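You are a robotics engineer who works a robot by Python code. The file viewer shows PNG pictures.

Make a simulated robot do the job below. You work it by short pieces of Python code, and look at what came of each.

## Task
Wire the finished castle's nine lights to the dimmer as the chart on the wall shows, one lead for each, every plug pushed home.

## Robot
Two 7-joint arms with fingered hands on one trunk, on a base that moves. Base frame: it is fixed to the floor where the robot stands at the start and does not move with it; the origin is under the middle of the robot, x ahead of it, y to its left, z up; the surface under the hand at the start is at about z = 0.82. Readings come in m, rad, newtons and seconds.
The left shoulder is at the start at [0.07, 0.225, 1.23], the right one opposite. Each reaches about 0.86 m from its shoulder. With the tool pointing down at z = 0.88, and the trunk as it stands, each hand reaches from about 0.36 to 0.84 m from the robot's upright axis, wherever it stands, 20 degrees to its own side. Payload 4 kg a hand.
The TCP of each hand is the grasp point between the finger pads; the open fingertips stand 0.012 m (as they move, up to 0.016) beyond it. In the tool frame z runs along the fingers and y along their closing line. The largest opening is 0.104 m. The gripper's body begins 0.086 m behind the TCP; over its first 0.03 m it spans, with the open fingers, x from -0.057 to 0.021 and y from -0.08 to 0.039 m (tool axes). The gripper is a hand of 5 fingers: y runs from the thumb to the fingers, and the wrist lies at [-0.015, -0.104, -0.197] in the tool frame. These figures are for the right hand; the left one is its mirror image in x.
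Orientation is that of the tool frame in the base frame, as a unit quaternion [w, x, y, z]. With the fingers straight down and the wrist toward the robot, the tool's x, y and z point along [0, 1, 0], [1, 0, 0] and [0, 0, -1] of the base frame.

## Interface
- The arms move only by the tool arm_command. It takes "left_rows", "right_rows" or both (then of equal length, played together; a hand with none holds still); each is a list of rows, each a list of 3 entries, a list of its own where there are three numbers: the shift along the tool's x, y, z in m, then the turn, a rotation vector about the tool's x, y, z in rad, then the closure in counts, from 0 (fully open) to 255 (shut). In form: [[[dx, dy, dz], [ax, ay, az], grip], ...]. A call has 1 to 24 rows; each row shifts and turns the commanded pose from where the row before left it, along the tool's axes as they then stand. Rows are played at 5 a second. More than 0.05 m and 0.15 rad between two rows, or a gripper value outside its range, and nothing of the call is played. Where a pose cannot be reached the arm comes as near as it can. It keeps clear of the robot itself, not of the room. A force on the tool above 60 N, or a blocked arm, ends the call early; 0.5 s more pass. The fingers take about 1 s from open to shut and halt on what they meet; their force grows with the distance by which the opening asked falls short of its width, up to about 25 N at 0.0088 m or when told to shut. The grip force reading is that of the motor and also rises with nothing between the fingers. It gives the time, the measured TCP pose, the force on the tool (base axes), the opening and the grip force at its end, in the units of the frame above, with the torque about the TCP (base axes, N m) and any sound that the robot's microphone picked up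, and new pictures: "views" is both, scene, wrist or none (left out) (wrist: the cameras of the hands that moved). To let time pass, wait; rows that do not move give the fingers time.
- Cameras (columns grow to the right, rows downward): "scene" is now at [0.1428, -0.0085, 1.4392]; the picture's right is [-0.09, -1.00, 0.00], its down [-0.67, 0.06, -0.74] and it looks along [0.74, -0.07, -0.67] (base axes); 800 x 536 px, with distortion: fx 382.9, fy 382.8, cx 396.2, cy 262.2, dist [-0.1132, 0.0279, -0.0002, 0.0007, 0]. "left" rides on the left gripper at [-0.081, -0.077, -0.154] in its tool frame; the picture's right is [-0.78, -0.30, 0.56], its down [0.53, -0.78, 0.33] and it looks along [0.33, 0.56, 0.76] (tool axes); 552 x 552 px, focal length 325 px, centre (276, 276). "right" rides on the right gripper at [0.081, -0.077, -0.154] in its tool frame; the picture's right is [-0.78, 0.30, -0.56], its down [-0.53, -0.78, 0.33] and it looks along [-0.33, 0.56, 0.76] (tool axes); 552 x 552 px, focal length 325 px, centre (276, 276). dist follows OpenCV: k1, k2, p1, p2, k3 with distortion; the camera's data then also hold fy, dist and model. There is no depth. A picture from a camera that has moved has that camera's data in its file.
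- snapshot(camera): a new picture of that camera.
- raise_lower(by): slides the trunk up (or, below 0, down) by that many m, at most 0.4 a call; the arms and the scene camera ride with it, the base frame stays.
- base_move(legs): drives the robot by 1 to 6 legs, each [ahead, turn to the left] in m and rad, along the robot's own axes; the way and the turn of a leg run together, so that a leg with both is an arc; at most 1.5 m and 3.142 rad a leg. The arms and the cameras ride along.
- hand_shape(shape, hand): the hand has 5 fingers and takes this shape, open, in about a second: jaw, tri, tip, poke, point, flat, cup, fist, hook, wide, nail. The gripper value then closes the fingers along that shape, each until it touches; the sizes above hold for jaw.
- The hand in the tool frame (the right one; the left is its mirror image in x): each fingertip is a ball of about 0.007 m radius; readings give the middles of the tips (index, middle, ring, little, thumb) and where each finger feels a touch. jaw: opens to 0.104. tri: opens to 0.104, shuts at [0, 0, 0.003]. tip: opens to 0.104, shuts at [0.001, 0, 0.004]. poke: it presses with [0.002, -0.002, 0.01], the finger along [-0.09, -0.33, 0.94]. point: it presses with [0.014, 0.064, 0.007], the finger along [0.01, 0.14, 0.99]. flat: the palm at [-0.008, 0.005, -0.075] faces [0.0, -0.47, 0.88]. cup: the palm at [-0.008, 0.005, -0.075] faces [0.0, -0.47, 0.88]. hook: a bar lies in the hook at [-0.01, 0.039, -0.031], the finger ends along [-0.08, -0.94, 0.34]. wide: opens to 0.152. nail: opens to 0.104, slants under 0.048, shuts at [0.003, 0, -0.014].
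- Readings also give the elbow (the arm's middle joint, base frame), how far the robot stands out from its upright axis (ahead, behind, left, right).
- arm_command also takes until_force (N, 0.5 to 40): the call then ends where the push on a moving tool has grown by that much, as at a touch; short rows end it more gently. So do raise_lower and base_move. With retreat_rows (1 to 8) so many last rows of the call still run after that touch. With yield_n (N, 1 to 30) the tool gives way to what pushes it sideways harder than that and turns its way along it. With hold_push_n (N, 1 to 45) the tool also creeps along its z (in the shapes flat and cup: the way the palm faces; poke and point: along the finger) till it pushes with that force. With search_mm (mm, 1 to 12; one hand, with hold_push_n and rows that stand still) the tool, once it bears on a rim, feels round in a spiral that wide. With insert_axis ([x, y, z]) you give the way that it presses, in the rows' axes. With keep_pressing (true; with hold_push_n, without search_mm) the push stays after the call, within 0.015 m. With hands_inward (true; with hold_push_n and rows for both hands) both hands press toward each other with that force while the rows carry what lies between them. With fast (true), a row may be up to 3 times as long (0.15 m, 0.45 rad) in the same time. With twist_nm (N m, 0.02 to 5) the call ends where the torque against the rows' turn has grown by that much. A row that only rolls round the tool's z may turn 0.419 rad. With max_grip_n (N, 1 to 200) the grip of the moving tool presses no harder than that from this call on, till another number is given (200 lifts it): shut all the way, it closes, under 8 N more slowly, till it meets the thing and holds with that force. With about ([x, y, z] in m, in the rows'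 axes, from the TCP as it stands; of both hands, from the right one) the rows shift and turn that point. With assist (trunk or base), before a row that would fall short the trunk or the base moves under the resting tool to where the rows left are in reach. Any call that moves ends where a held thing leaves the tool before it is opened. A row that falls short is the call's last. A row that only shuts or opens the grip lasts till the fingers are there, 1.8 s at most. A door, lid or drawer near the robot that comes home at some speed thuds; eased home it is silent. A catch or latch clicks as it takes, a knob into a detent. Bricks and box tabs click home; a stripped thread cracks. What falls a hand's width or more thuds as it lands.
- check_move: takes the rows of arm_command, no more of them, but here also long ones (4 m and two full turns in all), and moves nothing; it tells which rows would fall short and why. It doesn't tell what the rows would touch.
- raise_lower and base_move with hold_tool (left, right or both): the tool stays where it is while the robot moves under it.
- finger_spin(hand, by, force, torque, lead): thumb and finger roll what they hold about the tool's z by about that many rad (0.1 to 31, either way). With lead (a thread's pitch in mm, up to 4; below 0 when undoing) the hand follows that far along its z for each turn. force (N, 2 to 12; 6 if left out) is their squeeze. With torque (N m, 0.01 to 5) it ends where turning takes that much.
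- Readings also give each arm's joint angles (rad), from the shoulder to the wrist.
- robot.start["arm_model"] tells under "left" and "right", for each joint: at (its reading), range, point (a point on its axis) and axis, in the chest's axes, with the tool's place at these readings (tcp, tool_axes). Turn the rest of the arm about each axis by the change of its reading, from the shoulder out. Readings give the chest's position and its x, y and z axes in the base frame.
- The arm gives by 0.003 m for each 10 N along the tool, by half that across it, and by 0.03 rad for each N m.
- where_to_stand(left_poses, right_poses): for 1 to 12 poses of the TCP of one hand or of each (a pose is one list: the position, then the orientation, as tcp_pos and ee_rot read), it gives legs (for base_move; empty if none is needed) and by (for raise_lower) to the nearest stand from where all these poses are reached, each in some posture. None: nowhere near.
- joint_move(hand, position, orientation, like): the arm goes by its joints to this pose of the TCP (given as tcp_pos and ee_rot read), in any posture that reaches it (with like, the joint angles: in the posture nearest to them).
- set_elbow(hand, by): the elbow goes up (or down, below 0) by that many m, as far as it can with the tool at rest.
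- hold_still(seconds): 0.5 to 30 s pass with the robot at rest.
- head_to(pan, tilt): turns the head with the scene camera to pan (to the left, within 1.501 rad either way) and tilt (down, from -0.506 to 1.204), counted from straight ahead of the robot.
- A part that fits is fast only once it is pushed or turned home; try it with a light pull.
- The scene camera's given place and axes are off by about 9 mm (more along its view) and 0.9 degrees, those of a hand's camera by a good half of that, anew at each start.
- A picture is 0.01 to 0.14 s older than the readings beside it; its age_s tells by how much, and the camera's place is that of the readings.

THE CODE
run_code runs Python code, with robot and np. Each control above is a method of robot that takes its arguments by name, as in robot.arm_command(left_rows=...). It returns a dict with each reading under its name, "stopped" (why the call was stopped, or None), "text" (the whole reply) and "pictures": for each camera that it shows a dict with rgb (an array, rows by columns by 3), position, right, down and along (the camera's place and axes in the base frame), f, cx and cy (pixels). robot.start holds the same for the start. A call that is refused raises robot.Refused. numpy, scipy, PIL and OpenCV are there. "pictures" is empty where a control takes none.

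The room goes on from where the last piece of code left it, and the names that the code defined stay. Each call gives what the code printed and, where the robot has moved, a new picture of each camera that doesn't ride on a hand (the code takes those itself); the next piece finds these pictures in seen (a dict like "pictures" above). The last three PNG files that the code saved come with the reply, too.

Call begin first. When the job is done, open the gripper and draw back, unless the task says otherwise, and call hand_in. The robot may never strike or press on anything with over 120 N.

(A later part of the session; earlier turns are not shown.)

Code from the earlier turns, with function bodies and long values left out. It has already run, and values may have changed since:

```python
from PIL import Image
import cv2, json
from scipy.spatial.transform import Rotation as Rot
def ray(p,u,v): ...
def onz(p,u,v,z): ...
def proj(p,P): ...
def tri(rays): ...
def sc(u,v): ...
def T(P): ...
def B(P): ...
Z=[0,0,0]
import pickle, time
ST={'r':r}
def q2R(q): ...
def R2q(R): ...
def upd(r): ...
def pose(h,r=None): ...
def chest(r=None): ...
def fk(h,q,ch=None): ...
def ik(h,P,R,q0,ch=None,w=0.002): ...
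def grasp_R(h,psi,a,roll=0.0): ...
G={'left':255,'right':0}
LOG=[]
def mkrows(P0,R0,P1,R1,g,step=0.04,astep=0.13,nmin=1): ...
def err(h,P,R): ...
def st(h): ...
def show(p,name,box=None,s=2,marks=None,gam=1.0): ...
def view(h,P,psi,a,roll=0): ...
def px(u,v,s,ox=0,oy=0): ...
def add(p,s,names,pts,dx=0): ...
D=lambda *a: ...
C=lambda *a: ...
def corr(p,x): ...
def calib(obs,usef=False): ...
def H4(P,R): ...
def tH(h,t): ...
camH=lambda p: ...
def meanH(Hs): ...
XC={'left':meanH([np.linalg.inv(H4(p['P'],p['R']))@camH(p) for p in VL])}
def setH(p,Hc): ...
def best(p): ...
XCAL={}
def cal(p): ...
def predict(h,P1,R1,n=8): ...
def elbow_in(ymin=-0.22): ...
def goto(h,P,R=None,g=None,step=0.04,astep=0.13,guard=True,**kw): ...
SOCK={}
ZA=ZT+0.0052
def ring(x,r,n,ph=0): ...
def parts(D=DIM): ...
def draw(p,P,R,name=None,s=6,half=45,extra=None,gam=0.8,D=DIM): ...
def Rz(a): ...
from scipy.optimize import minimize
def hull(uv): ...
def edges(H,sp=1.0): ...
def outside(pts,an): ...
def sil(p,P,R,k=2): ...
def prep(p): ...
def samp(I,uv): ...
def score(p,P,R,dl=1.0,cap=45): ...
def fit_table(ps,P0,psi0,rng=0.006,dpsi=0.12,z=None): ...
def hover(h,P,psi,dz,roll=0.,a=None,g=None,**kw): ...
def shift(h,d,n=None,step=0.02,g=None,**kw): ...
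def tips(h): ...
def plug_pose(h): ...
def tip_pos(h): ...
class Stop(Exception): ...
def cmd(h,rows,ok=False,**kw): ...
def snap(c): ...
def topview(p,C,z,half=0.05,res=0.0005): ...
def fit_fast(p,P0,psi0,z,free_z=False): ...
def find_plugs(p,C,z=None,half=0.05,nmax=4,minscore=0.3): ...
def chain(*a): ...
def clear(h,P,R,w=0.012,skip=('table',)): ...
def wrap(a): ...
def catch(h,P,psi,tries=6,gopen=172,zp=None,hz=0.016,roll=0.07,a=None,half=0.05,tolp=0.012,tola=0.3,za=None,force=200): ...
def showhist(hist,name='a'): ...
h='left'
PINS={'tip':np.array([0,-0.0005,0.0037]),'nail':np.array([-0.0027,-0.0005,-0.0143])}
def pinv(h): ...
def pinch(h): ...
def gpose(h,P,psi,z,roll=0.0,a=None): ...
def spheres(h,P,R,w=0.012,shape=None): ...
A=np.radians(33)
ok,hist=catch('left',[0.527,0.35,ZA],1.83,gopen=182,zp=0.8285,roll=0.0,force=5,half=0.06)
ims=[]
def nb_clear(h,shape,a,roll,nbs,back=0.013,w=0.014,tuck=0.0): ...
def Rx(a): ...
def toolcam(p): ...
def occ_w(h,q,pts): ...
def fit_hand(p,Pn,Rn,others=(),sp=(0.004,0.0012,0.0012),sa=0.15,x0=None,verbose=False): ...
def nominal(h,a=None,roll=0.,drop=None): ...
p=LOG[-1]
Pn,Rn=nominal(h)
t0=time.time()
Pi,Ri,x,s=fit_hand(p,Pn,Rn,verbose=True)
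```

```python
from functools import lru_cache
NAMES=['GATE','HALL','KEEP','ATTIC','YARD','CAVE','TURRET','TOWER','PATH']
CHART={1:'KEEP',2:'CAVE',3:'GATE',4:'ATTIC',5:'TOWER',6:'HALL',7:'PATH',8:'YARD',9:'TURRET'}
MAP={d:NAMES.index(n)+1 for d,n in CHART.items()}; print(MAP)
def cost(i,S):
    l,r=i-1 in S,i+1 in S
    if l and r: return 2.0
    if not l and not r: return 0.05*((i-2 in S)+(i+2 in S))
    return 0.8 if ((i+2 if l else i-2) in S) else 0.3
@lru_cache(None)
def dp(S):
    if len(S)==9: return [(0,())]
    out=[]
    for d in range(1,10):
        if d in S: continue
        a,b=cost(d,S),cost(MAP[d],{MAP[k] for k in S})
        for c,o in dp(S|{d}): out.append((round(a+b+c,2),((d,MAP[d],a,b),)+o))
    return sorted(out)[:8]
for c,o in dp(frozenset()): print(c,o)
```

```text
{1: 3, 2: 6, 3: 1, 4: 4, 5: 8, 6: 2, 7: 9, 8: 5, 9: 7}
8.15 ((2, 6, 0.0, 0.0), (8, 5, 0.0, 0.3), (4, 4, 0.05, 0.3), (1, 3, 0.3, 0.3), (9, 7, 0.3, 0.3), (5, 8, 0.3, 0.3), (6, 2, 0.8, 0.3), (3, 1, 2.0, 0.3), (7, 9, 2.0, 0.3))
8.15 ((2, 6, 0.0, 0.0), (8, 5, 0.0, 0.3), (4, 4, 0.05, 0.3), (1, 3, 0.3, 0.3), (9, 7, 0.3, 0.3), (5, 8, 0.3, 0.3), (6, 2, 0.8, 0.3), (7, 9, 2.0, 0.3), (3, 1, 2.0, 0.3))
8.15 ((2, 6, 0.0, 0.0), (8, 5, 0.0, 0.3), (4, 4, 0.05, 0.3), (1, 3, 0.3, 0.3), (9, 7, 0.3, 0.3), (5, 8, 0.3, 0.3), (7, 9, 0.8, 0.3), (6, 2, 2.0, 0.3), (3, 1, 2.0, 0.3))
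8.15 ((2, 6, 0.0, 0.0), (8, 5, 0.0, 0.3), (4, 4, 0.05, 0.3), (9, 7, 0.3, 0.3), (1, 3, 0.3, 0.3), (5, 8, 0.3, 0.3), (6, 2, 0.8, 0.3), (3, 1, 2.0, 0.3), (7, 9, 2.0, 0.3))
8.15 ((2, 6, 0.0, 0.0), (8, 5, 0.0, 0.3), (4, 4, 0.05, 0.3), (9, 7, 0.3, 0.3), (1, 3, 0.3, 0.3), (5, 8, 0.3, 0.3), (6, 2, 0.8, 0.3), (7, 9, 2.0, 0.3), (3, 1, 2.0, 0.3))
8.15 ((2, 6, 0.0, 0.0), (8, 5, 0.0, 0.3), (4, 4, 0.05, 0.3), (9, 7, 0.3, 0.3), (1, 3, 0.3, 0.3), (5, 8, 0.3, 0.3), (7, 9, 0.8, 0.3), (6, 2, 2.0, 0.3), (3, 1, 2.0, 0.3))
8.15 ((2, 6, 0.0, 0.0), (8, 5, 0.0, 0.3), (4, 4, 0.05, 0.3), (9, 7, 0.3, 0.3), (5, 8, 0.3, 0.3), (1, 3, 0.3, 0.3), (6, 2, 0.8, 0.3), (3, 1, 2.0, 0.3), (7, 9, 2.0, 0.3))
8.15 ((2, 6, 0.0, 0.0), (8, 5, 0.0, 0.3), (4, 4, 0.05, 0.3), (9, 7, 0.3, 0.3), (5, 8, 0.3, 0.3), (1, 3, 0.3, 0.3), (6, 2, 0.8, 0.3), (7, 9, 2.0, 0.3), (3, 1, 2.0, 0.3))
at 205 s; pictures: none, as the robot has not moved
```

```python
INH={'left':(Pi,Ri)}
def aim(h,sock,gap,roll=0.,a=None,full=1.0):
    """tool pose that puts the pin's tip gap m before the socket, plug along +X"""
    Pi,Ri=INH[h]; R=grasp_R(h,0.006,A if a is None else a,roll)
    d=R@Ri[:,0]; ax=np.cross(d,[1,0.006,0]); n=np.linalg.norm(ax)
    if n>1e-6: R=Rot.from_rotvec(ax/n*np.arcsin(n)*full).as_matrix()@R
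    S=SOCK[sock] if isinstance(sock,str) else sock
    return S-[gap,0,0]-R@(Pi+Ri[:,0]*0.021),R
def ringoff(p,names):
    I=prep(p); a=np.arange(16)*np.pi/8; c=np.stack([0*a,np.cos(a),np.sin(a)],1); out={}
    g=np.arange(-4,4.01,0.25)*1e-3; GY,GZ=np.meshgrid(g,g); off=np.stack([0*GY.ravel(),GY.ravel(),GZ.ravel()],1)
    for n in names:
        u,v=proj(p,SOCK[n])[0]
        if not(12<u<540 and 12<v<540) or (SOCK[n]-p['position'])@p['along']<0.05: continue
        W=SOCK[n]+off[:,None]
        f=lambda r:samp(I,proj(p,(W+c[None]*r).reshape(-1,3))).reshape(len(off),16)
        d=f(0.0031)-np.maximum(f(0.0016),f(0.0045)); s=np.sort(d,1)[:,:13].mean(1); i=s.argmax()
        if s[i]>4: out[n]=(off[i][1:]*1e3,round(float(s[i]),1))
    return out
def near(sock,k=2): return [sock[0]+str(i) for i in range(max(1,int(sock[1])-k),min(9,int(sock[1])+k)+1)]
def look(h,sock=None,x0=None,a=None,roll=0.):
    p=cal(snap(h)); Pn,Rn=nominal(h,a,roll); Pi,Ri,x,s=fit_hand(p,Pn,Rn,x0=x0); INH[h]=(Pi,Ri); INH[h+'x']=x
    print('in hand',x.round(1),'score',round(s,2),'Pi',Pi)
    ro=ringoff(p,near(sock)) if sock else {}
    if sock: print('rings',ro)
    q=toolcam(p); im=draw(q,Pi,Ri,s=5,half=60,extra=None if not sock else (np.array([SOCK[n] for n in near(sock)])-p['P'])@p['R'])
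    return p,im,ro
t0=time.time()
shift(h,[0,0,0.025],n=3); tips(h)
Pg,Rg=aim(h,'d2',0.014); print(clear(h,*aim(h,'d2',-0.009),0.008))
goto(h,Pg,Rg,step=0.015,astep=0.1,guard=False); tips(h)
p,im,ro=look(h,'d2'); Image.fromarray(im).save('a.png'); print(tip_pos(h)-SOCK['d2'],plug_pose(h)[1][:,0]); print(time.time()-t0)
```

```text
left w 0.0059 gf 11.8 idx [-0.0036  0.0091 -0.0133] th [-0.0038 -0.0132 -0.0155] touch [[0.0005, 0.0029, -0.0098], None, None, None, [-0.0011, -0.0078, -0.0104]] F [-0.9657  0.357   0.3   ]
(0.0044, 'dimmer', 31)
left w 0.006 gf 10.7 idx [-0.0036  0.0091 -0.0133] th [-0.0038 -0.0132 -0.0155] touch [[-0.0002, 0.0026, -0.0085], None, None, None, [-0.0012, -0.0083, -0.0087]] F [0.0605 0.92   0.1   ]
in hand [ 2.3  1.1 -0.4 -2.  -0.1  3.3] score 0.51 Pi [-0.0027 -0.0027 -0.0102]
rings {'d2': (array([ 0.5, -0.5]), 13.7), 'd3': (array([ 0.5, -0.5]), 7.8)}
[-0.0153  0.0012  0.0008] [0.9992 0.006  0.0391]
47.71904420852661
at 213 s; pictures: scene, a.png
```

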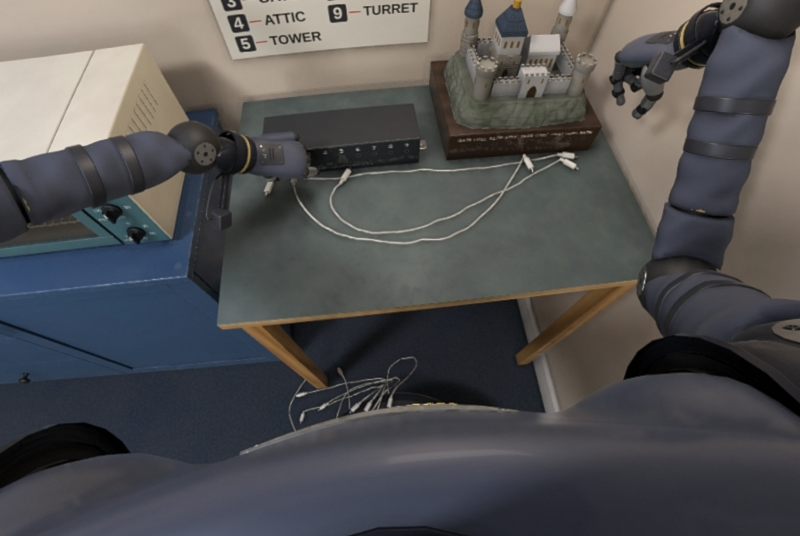

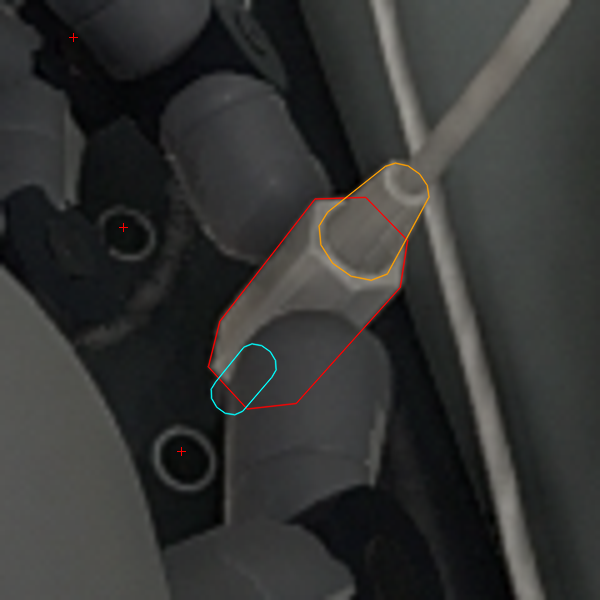

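```python
def meanF(h,n=3):
    r=upd(robot.arm_command(**{h+'_rows':[[Z,Z,G[h]]]*n})); return T(r[h+'_mean force'])
def sock_now(sock,ro):
    o=np.average([v[0] for v in ro.values()],axis=0,weights=[v[1] for v in ro.values()])*1e-3 if ro else np.zeros(2)
    return SOCK[sock]+np.r_[0,o]
t0=time.time()
S=sock_now('d2',ro)
goto(h,*aim(h,S,0.004),step=0.006)
print(tip_pos(h)-S)
r=shift(h,[0.013,0,0],n=16,until_force=4.); print(r['stopped'],r.get('heard')); print(tip_pos(h)-S); tips(h)
p,im,ro=look(h,'d2',x0=INH[h+'x']); Image.fromarray(im).save('a.png'); print(tip_pos(h)-sock_now('d2',ro),plug_pose(h)[1][:,0]); print(time.time()-t0)
```

```text
[-0.0042 -0.001  -0.0013]
stopped in row 9 (left hand): the force on the tool changed by as much as was asked; the commanded pose now lies on the row's line, as far along as the tool got None
[ 0.0021 -0.0003 -0.0021]
left w 0.0042 gf 21.2 idx [-0.0033  0.0078 -0.0143] th [-0.0019 -0.0148 -0.0144] touch [[-0.0001, 0.0034, -0.0084], None, [0.03, 0.0161, -0.0284], None, [0.0009, -0.0085, -0.0073]] F [-0.0605 -0.92   -0.9   ]
in hand [ 0.2  1.2 -0.4 -2.6 -1.5  8.3] score 0.54 Pi [-0.0044 -0.0043 -0.0113]
rings {'d2': (array([0.5, 0. ]), 9.2)}
[ 0.     -0.0002 -0.0017] [ 0.9974 -0.0646  0.0324]
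34.3423912525177
at 219 s; pictures: scene, a.png
```

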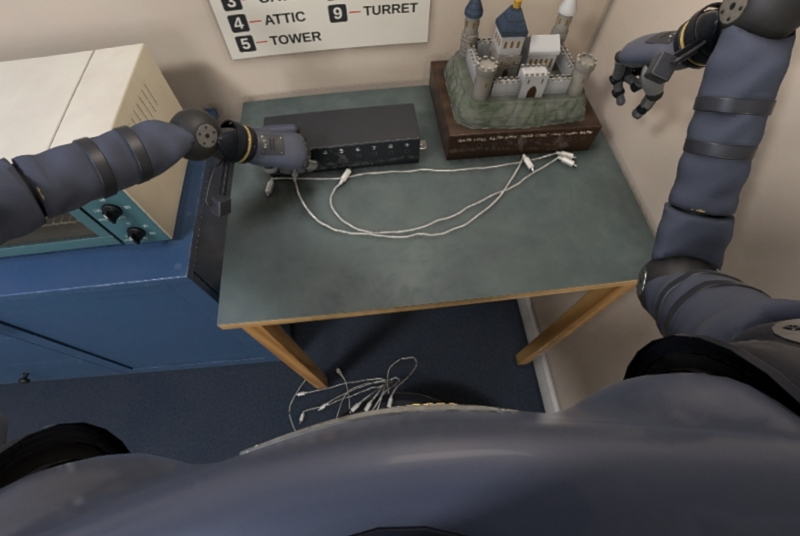

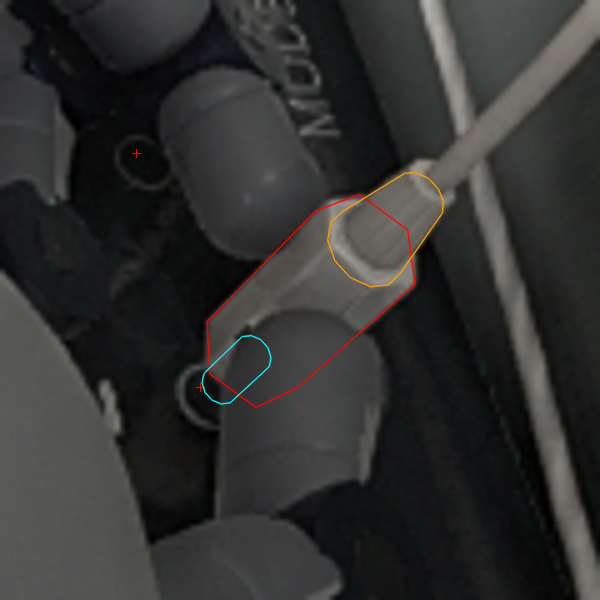

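```python
t0=time.time()
HS_rest=np.array(chain([.010,-.004,-.047,.007],[.010,.004,-.032,.0075],[.012,.029,-.033,.0075],[.012,.027,-.09,.012])+chain([.025,-.007,-.055,.007],[.027,.002,-.034,.0075],[.031,.027,-.035,.0075],[.03,.025,-.092,.012])
    +chain([.036,-.008,-.062,.007],[.042,0,-.044,.0075],[.048,.022,-.046,.0075],[.046,.02,-.097,.012])+chain([.0,-.02,-.11,.022],[.035,-.02,-.11,.022])+chain([.015,-.05,-.125,.036],[.015,-.104,-.197,.046])+[[-.081,-.077,-.154,.025],[-.089,-.09,-.172,.025]])
print('model clearance at the touch',clear(h,*pose(h),0.007))
pA=LOG[-1]
shift(h,[-0.008,0,0.001],n=2); tips(h)
goto(h,*aim(h,'d2',0.006,roll=-0.25),step=0.01,guard=False); tips(h)
print(clear(h,*aim(h,'d2',-0.009,roll=-0.25),0.007))
p,im,ro=look(h,'d2'); print(tip_pos(h)-sock_now('d2',ro),plug_pose(h)[1][:,0])
Image.fromarray(np.hstack([show(pA,None,(215,285,315,385),8,gam=0.55),show(p,None,(215,285,315,385),8,gam=0.55)])).save('a.png');Image.fromarray(im).save('b.png'); print(time.time()-t0)
```

```text
model clearance at the touch (-0.0012, 'dimmer', 39)
left w 0.0045 gf 11.2 idx [-0.0049  0.0078 -0.0131] th [-0.0018 -0.0127 -0.0151] touch [[-0.0003, 0.0042, -0.008], None, None, None, [-0.0006, -0.0077, -0.0079]] F [-0.0157  1.4141 -0.3   ]
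left w 0.0029 gf 11.7 idx [-0.0039  0.0042 -0.0152] th [-0.0031 -0.0088 -0.017 ] touch None F [0.4484 0.3727 0.3   ]
(-0.0007, 'dimmer', 39)
in hand [-2.2 -0.2 -0.   1.9  1.2  1.9] score 0.13 Pi [-0.0062 -0.0017 -0.013 ]
rings {'d2': (array([-0.25,  0.  ]), 6.0), 'd4': (array([-0.75, -0.75]), 12.3)}
[-0.0098 -0.     -0.0042] [ 0.9642  0.0827 -0.2519]
46.002522230148315
at 225 s; pictures: scene, a.png, b.png
```

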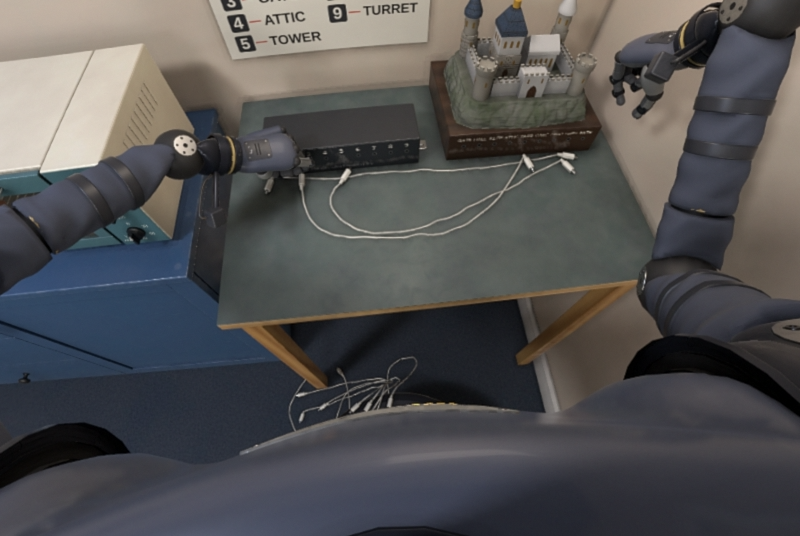

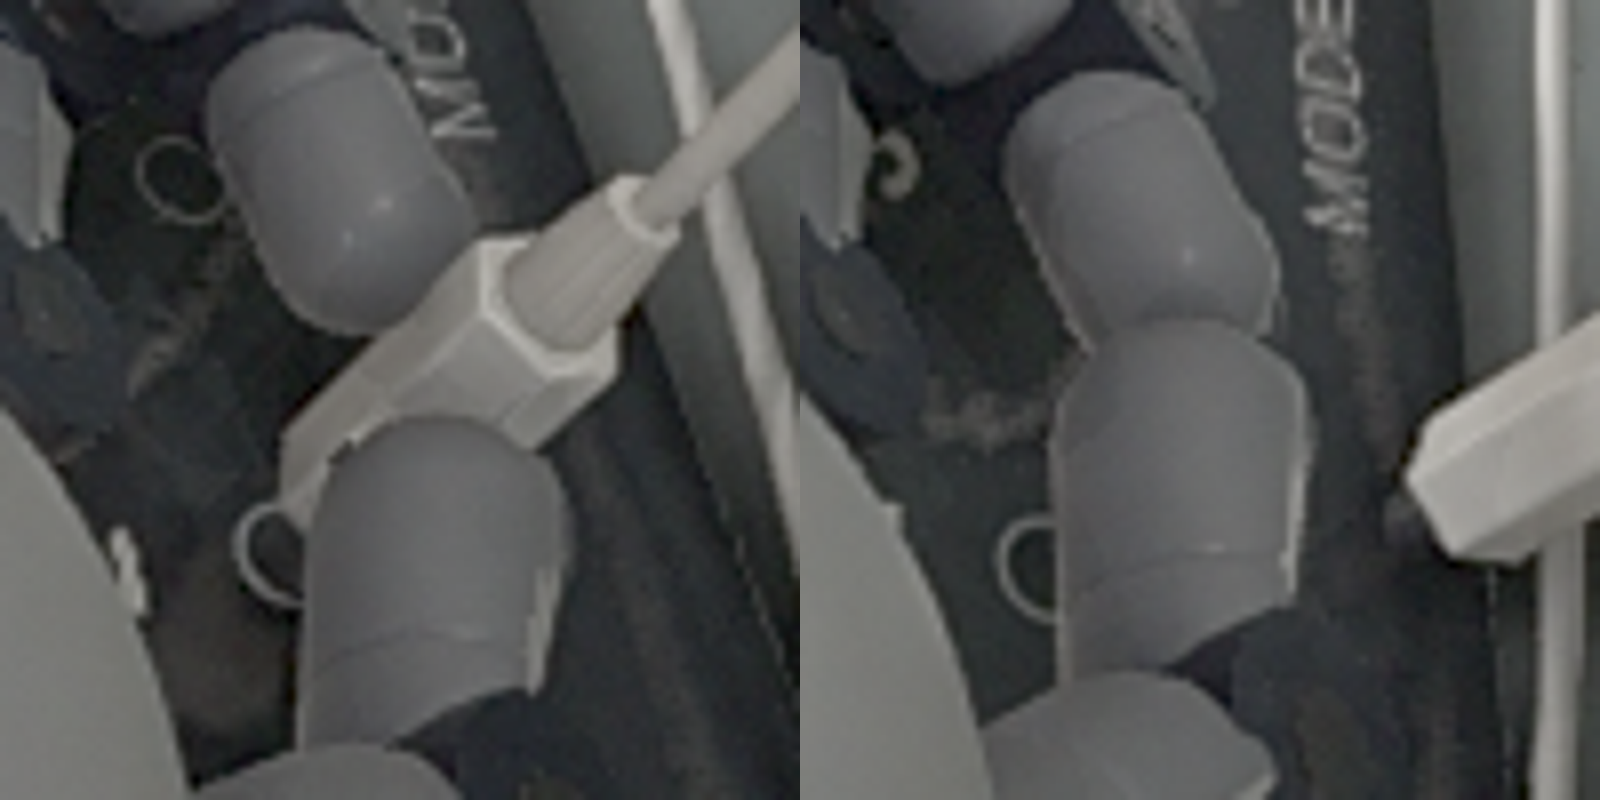

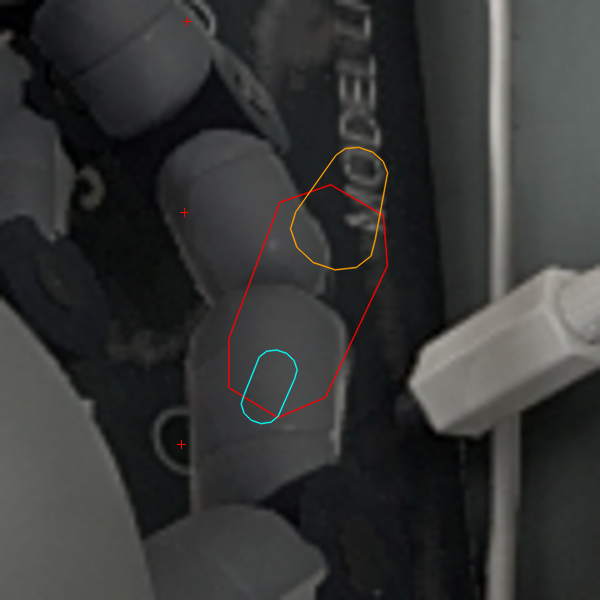

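```python
t0=time.time()
Pg,Rg=gpose(h,[0.645,0.285],0,0.89,0.07,np.radians(40))
goto(h,Pg,Rg,guard=False)
upd(robot.hand_shape(shape='tip',hand=h))
A=np.radians(40)
Pg,Rg=gpose(h,[0.655,0.285],0,0.862,0.07)
goto(h,Pg,Rg,g=180,guard=False)
ps=[cal(snap(h)) for i in range(2)]
for p in ps:
    for x in find_plugs(p,[0.675,0.28],half=0.05): print(x)
show(p,'a',gam=0.7); print(time.time()-t0)
```

```text
stopped in row 2 (left hand): the held thing left the tool; the commanded pose is now the measured one
Traceback (most recent call last):
  File "code46", line 4, in <module>
    goto(h,Pg,Rg,guard=False)
    ~~~~^^^^^^^^^^^^^^^^^^^^^
  File "code20", line 23, in goto
    return cmd(h,mkrows(P0,R0,P,R,G[h] if g is None else g,step,astep),**kw)
  File "code30", line 7, in cmd
    if 'left the tool' in r['stopped'] or not (ok or 'until_force' in kw or 'search_mm' in kw): print(r['stopped']); raise Stop(r['stopped'])
                                                                                                                     ^^^^^^^^^^^^^^^^^^^^^^^^
Stop: stopped in row 2 (left hand): the held thing left the tool; the commanded pose is now the measured one
at 229 s; pictures: scene
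```

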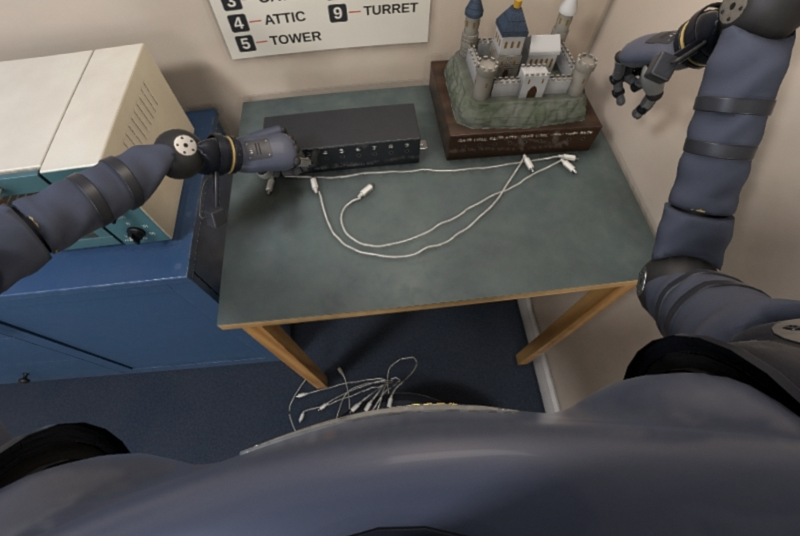

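```python
t0=time.time()
A=np.radians(35)
Pg,Rg=gpose(h,[0.645,0.26],0,0.885,0.03)
goto(h,Pg,Rg,g=180,guard=False)
upd(robot.hand_shape(shape='tip',hand=h))
Pg,Rg=gpose(h,[0.655,0.245],0.2,0.862,0.03)
goto(h,Pg,Rg,g=180,guard=False)
ok,hist=catch(h,[0.66,0.24,ZA],0.2,gopen=180,zp=0.8275,roll=0.03,force=7,half=0.06)
showhist(hist); ims=[]
if ok:
    print(pinch(h))
    shift(h,[0,0,0.006],n=2); tips(h); p,im,ro=look(h); ims.append(im)
    cmd(h,[[Z,Z,255]]*8); tips(h); p,im,ro=look(h,x0=INH[h+'x']); ims.append(im)
    Image.fromarray(np.hstack(ims)).save('b.png')
print(time.time()-t0)
```

```text
none seen
none seen
none seen
none seen
none seen
none seen
58.49305868148804
at 236 s; pictures: scene, a.png
```

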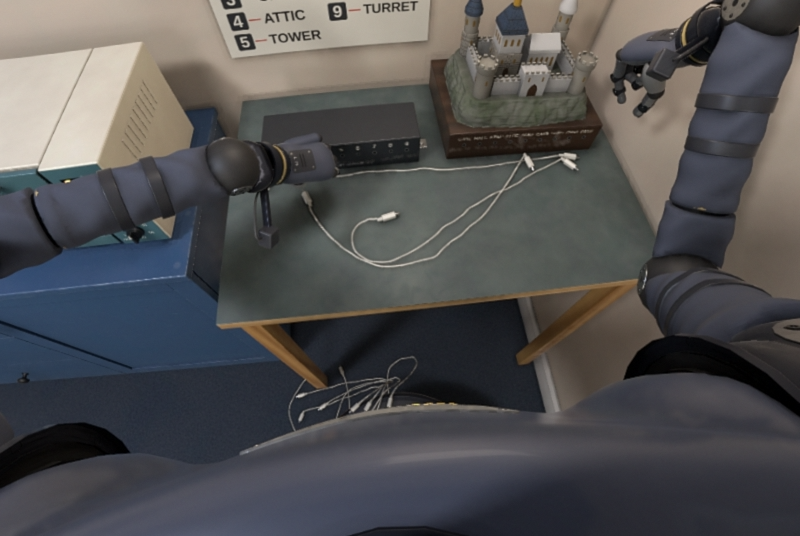

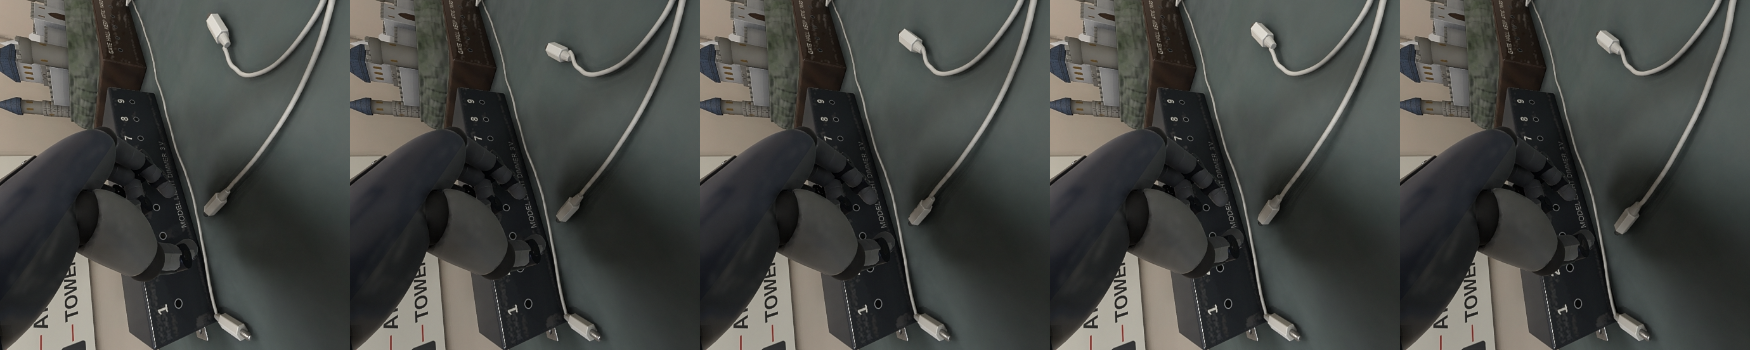

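```python
def prep(p):
    if 'LI' not in p:
        f=p['rgb'].astype(np.float32); p['I']=(110*np.log(f[...,0]*0.8+f[...,1]*0.2+10)).astype(np.float32); p['LI']=1
    return p['I']
def find_plugs(p,C,z=None,half=0.05,nmax=4,minscore=0.3,thr=0.33):
    z=ZA if z is None else z; res=0.0005 if half<=0.04 else 0.001
    im,XX,YY=topview(p,C,z,half,res); f=im.astype(np.float32)
    I=np.log(cv2.GaussianBlur(f[...,0],(0,0),0.7)+10); k=int(0.028/res)|1
    valid=f.sum(2)>0; I[~valid]=np.median(I[valid]) if valid.any() else 0
    top=cv2.morphologyEx(I,cv2.MORPH_TOPHAT,cv2.getStructuringElement(cv2.MORPH_RECT,(k,k)))
    m=((top>thr)&(f[...,0]>50)&(f[...,0]>f[...,2]-1)&(f[...,0]>f[...,1]-3)).astype(np.uint8)
    m=cv2.morphologyEx(m,cv2.MORPH_CLOSE,np.ones((2,2),np.uint8))
    k=int(0.008/res)|1
    o=cv2.morphologyEx(m,cv2.MORPH_OPEN,cv2.getStructuringElement(cv2.MORPH_ELLIPSE,(k,k)))
    n,lab=cv2.connectedComponents(o); c=[]
    for i in range(1,n):
        s=lab==i; ar=s.sum()*res*res*1e6
        if ar<120 or ar>2000: continue
        pts=np.stack([XX[s],YY[s]],1); mu=pts.mean(0); w,v=np.linalg.eigh(np.cov(pts.T))
        c.append((np.linalg.norm(mu-np.array(C)[:2]),mu,np.arctan2(v[1,1],v[0,1]),ar))
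    out=[]
    for d,mu,a,ar in sorted(c,key=lambda t:t[0])[:nmax]:
        g=[(score(p,np.r_[mu+e*np.array([np.cos(b),np.sin(b)]),z],Rz(b),2.5),b,e) for b0 in (a,a+np.pi) for b in (b0-.3,b0,b0+.3) for e in (0,0.003)]
        fits=[fit_fast(p,mu+e*np.array([np.cos(b),np.sin(b)]),b,z) for _,b,e in (max(g[:6]),max(g[6:]))]
        P,psi,s=max(fits,key=lambda t:t[2]); psi=(psi+np.pi)%(2*np.pi)-np.pi
        if s>minscore: out.append((P,psi,s,min(t[2] for t in fits)))
    return out
for p,_ in hist:
    t0=time.time(); print(find_plugs(p,[0.66,0.24],half=0.06,nmax=2),time.time()-t0)
t0=time.time()
ok,hist=catch(h,[0.645,0.26,ZA],0.3,gopen=180,zp=0.8275,roll=0.03,force=7,half=0.06,tries=4)
showhist(hist); ims=[]
if ok:
    print(pinch(h))
    shift(h,[0,0,0.006],n=2); tips(h); p,im,ro=look(h); ims.append(im)
    cmd(h,[[Z,Z,255]]*8); tips(h); p,im,ro=look(h,x0=INH[h+'x']); ims.append(im)
    Image.fromarray(np.hstack(ims)).save('b.png')
print(time.time()-t0)
```

```text
[(array([0.6494, 0.2376, 0.8264]), np.float64(0.1133520802892849), np.float64(0.5221984514919986), np.float64(0.37385119124462707))] 0.14793133735656738
[(array([0.6469, 0.2446, 0.8264]), np.float64(0.18188127459618864), np.float64(0.5309339014359862), np.float64(0.3561808924553279))] 0.12145352363586426
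[(array([0.6456, 0.2501, 0.8264]), np.float64(0.2254275511981989), np.float64(0.6557949845106239), np.float64(0.362082455852512))] 0.13203001022338867
[(array([0.644 , 0.2533, 0.8264]), np.float64(0.2664198738132906), np.float64(0.7682034426135971), np.float64(0.4540122272172992))] 0.1098482608795166
[(array([0.6458, 0.2525, 0.8264]), np.float64(0.33043851311912187), np.float64(0.5836943728405094), np.float64(0.31912952745520795))] 0.1206672191619873
[(array([0.6395, 0.2616, 0.8264]), np.float64(0.3104471037863532), np.float64(0.6289261986277712), np.float64(0.42777240500543956))] 0.11132121086120605
none seen
none seen
none seen
none seen
33.096232652664185
at 240 s; pictures: a.png
```

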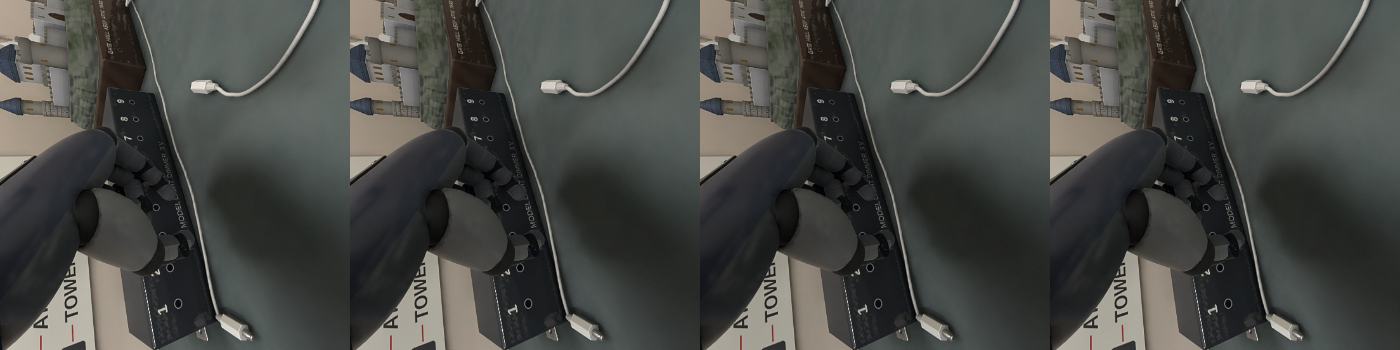

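```python
def overview(name='a'):
    s=snap('scene'); im,XX,YY=topview(s,[0.60,0.02],ZA,0.45,0.001)
    im=im[280:700]; im=cv2.resize(im,None,fx=2,fy=2,interpolation=cv2.INTER_CUBIC)
    for x in np.arange(0.4,0.76,0.1):
        v=int(((0.60+0.45-x)/0.001-280)*2); cv2.putText(im,'%.1f'%x,(0,v),0,0.6,(255,255,0),1); cv2.line(im,(0,v),(30,v),(255,255,0))
    for y in np.arange(-0.4,0.41,0.1):
        u=int((0.47-y)/0.001*2); cv2.putText(im,'%.1f'%y,(u,830),0,0.6,(255,255,0),1); cv2.line(im,(u,810),(u,840),(255,255,0))
    if name: Image.fromarray(im).save(name+'.png')
    return s
s=overview(); show(s,'b',(190,120,660,470),2.5,gam=0.8)
```

```text
at 243 s; pictures: a.png, b.png
```

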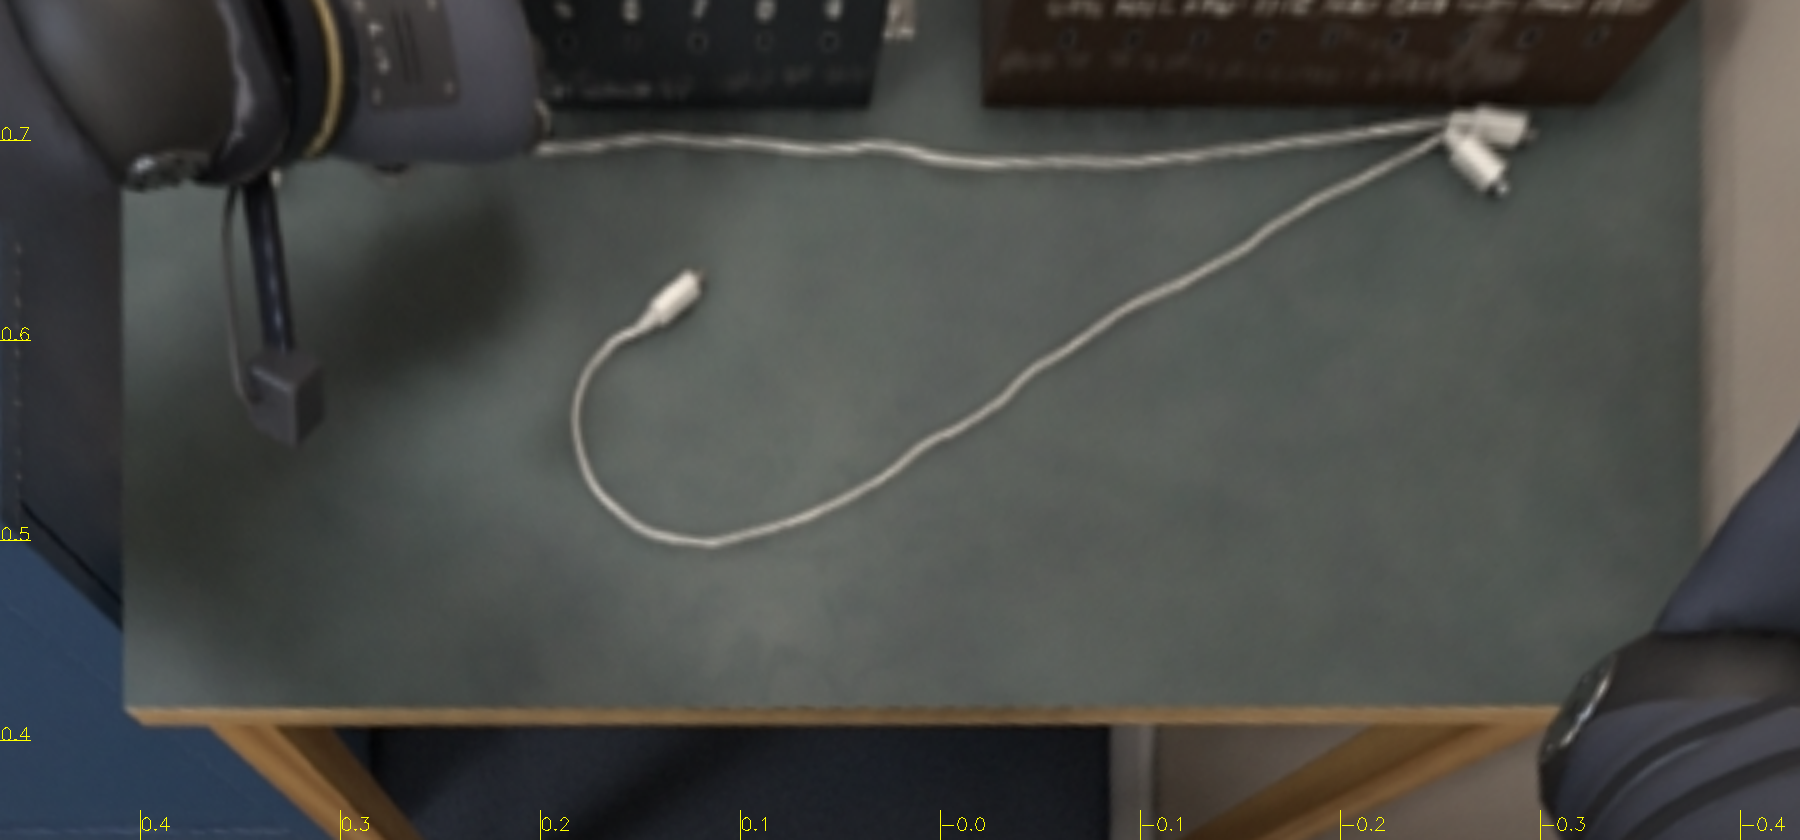

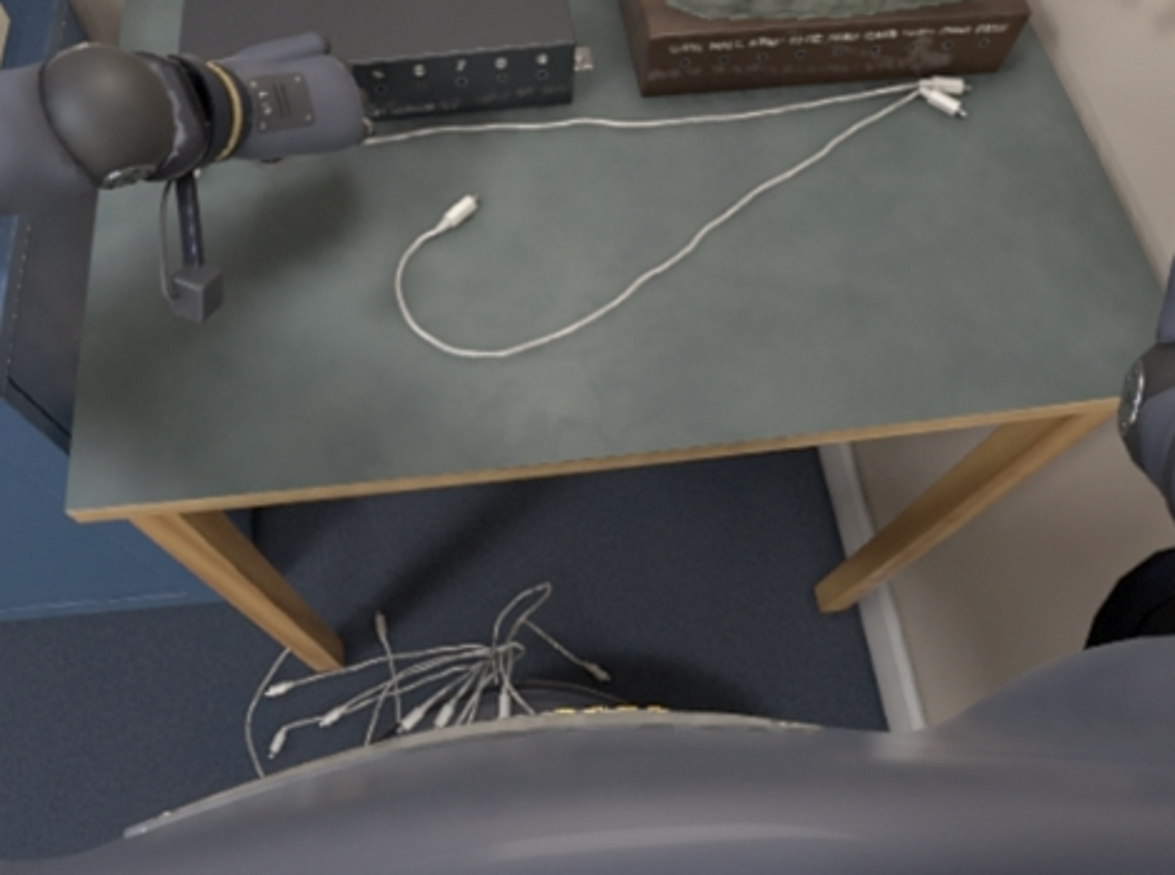

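```python
t0=time.time()
Pg,Rg=gpose(h,[0.612,0.135],-0.7,0.855,0.03)
goto(h,Pg,Rg,g=180,guard=False,step=0.045)
ok,hist=catch(h,[0.612,0.13,ZA],-0.7,gopen=180,zp=0.8275,roll=0.03,force=7,half=0.08,tries=4)
showhist(hist); ims=[]
if ok:
    print(pinch(h))
    shift(h,[0,0,0.006],n=2); tips(h); p,im,ro=look(h); ims.append(im)
    cmd(h,[[Z,Z,255]]*8); tips(h); p,im,ro=look(h,x0=INH[h+'x']); ims.append(im)
    Image.fromarray(np.hstack(ims)).save('b.png')
print(time.time()-t0)
```

```text
0 [0.6052 0.1421 0.8264] -49.0 0.81 d 0.0099 ang 0.15 (0.064, 'dimmer', 3)
1 [0.6056 0.141  0.8264] -50.0 0.8 d 0.0015 ang 0.01 (0.0633, 'dimmer', 3)
left w 0.0002 gf 6.8 idx [-0.0005  0.011   0.0051] th [ 0.0005 -0.0095  0.003 ] touch [[-0.0011, 0.0116, 0.0078], None, None, None, [-0.0001, -0.004, 0.0021]] F [-2.1203 -2.6541  7.5   ]
[0.6029 0.139  0.83  ]
left w 0.0007 gf 3.7 idx [-0.0016  0.005   0.0041] th [-0.0008 -0.0074  0.0025] touch None F [ 0.4942  0.0762 -0.5   ]
in hand [-0.2  1.3 -0.5  0.2  0.  -1.9] score 0.04 Pi [-0.0004 -0.0021  0.004 ]
left w 0.0 gf 7.4 idx [-0.0026  0.0027  0.0042] th [-0.0002 -0.0048  0.002 ] touch None F [-0.1446  0.2813 -0.3   ]
in hand [ 0.2 -0.5  0.2  2.1  1.4 -3. ] score 0.21 Pi [ 0.0003 -0.0001  0.0036]
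92.39727830886841
at 256 s; pictures: scene, a.png, b.png
```

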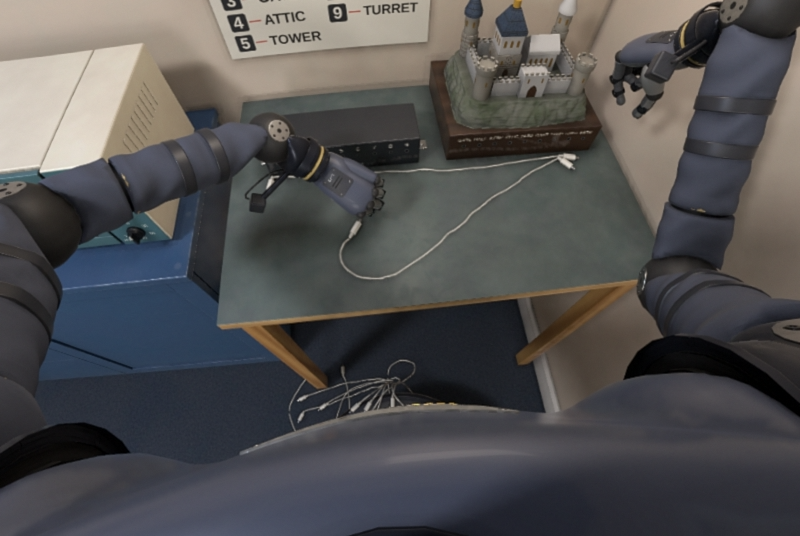

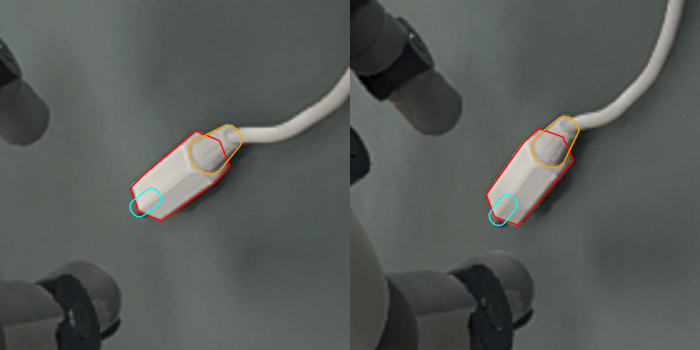

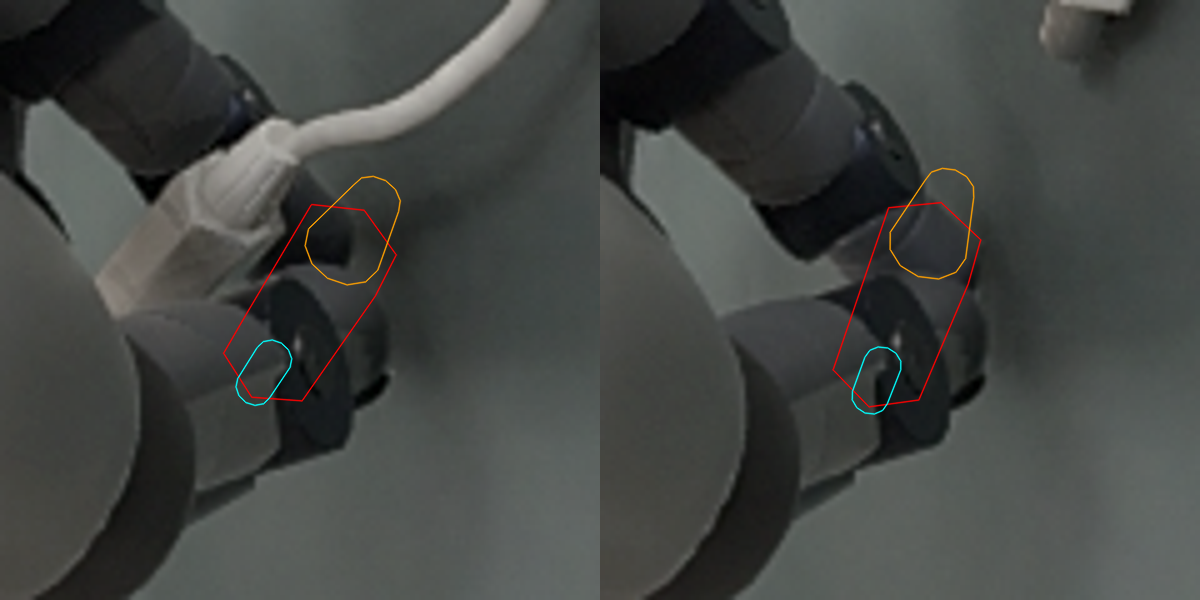

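```python
t0=time.time()
grasp_R0=grasp_R
MODE={'left':'rev','right':'rev'}
def grasp_R(h,psi,a,roll=0.):
    return grasp_R0(h,psi+np.pi,-a,roll) if MODE[h]=='rev' else grasp_R0(h,psi,a,roll)
A=np.radians(15)
shift(h,[0,0,0.05],g=185)
upd(robot.hand_shape(shape='nail',hand=h))
st(h)
for hh,P,psi,roll in [('left',(0.58,0.17,0.83),-0.6,0),('left',(0.687,0.285,0.86),0,0),('left',(0.687,0.285,0.86),0,0.45),('left',(0.687,0.1,0.86),0,0.),('left',(0.687,-0.2,0.86),0,0.45),('left',(0.66,-0.27,0.83),-2,0),
    ('right',(0.687,0.285,0.86),0,0.),('right',(0.687,0.1,0.86),0,0.45),('right',(0.687,-0.2,0.86),0,0.45),('right',(0.687,-0.29,0.86),0,0.45),('right',(0.6,0.3,0.83),1.5,0)]:
    R=grasp_R(hh,psi,A,roll); v=PINS['nail']*[1 if hh=='left' else -1,1,1]; Pg=np.array(P)-R@v
    q,e=ik(hh,Pg,R,np.array([1.0,0.3,-1.0,1.5,0.5,-1.5,2.0])); pts=fk(hh,q)[2]
    print(hh,P,psi,roll,q.round(2),round(e,4),'elbow',pts[3].round(2))
s=overview()
```

```text
left P [0.6017 0.1427 0.8846] F [ 0.   0.  -0.3] w 0.0976 gf 0.1 elb [0.4204 0.5145 1.1405] q [1.26, 0.478, -1.642, 1.428, 2.115, -0.86, -2.096] t 261.6
left (0.58, 0.17, 0.83) -0.6 0 [ 0.78  0.17 -1.38  1.61  0.14 -1.84  2.26] 0.0 elbow [0.37 0.42 1.  ]
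left (0.687, 0.285, 0.86) 0 0 [ 0.93  0.13 -1.15  1.17  0.25 -1.9   2.41] 0.0 elbow [0.41 0.41 1.04]
left (0.687, 0.285, 0.86) 0 0.45 [ 0.83  0.3  -0.92  1.36  0.5  -1.7   2.39] 0.0 elbow [0.38 0.46 1.03]
left (0.687, 0.1, 0.86) 0 0.0 [ 1.16 -0.39 -1.56  0.54  0.66 -1.7   2.61] 0.01 elbow [0.42 0.24 1.11]
left (0.687, -0.2, 0.86) 0 0.45 [ 1.14 -0.39 -1.57  0.8   0.87 -1.09  2.91] 0.1349 elbow [0.42 0.24 1.11]
left (0.66, -0.27, 0.83) -2 0 [ 1.   -0.39 -1.57  0.75  0.49 -0.48  1.2 ] 0.12 elbow [0.4  0.24 1.07]
right (0.687, 0.285, 0.86) 0 0.0 [ 1.17 -0.39 -1.57  0.61  0.72 -1.66  2.72] 0.0461 elbow [0.43 0.08 1.12]
right (0.687, 0.1, 0.86) 0 0.45 [ 0.84  0.16 -0.94  1.3   0.44 -1.75  2.52] 0.0 elbow [ 0.41 -0.11  1.02]
right (0.687, -0.2, 0.86) 0 0.45 [ 0.71  0.8  -0.77  1.45  0.73 -1.5   2.16] 0.0 elbow [ 0.34 -0.3   1.06]
right (0.687, -0.29, 0.86) 0 0.45 [ 0.71  0.91 -0.73  1.31  0.83 -1.38  1.97] 0.0 elbow [ 0.32 -0.33  1.08]
right (0.6, 0.3, 0.83) 1.5 0 [ 0.91  0.02 -1.48  1.38  0.26 -1.25  1.67] 0.0 elbow [ 0.42 -0.06  1.03]
at 263 s; pictures: scene, a.png
```

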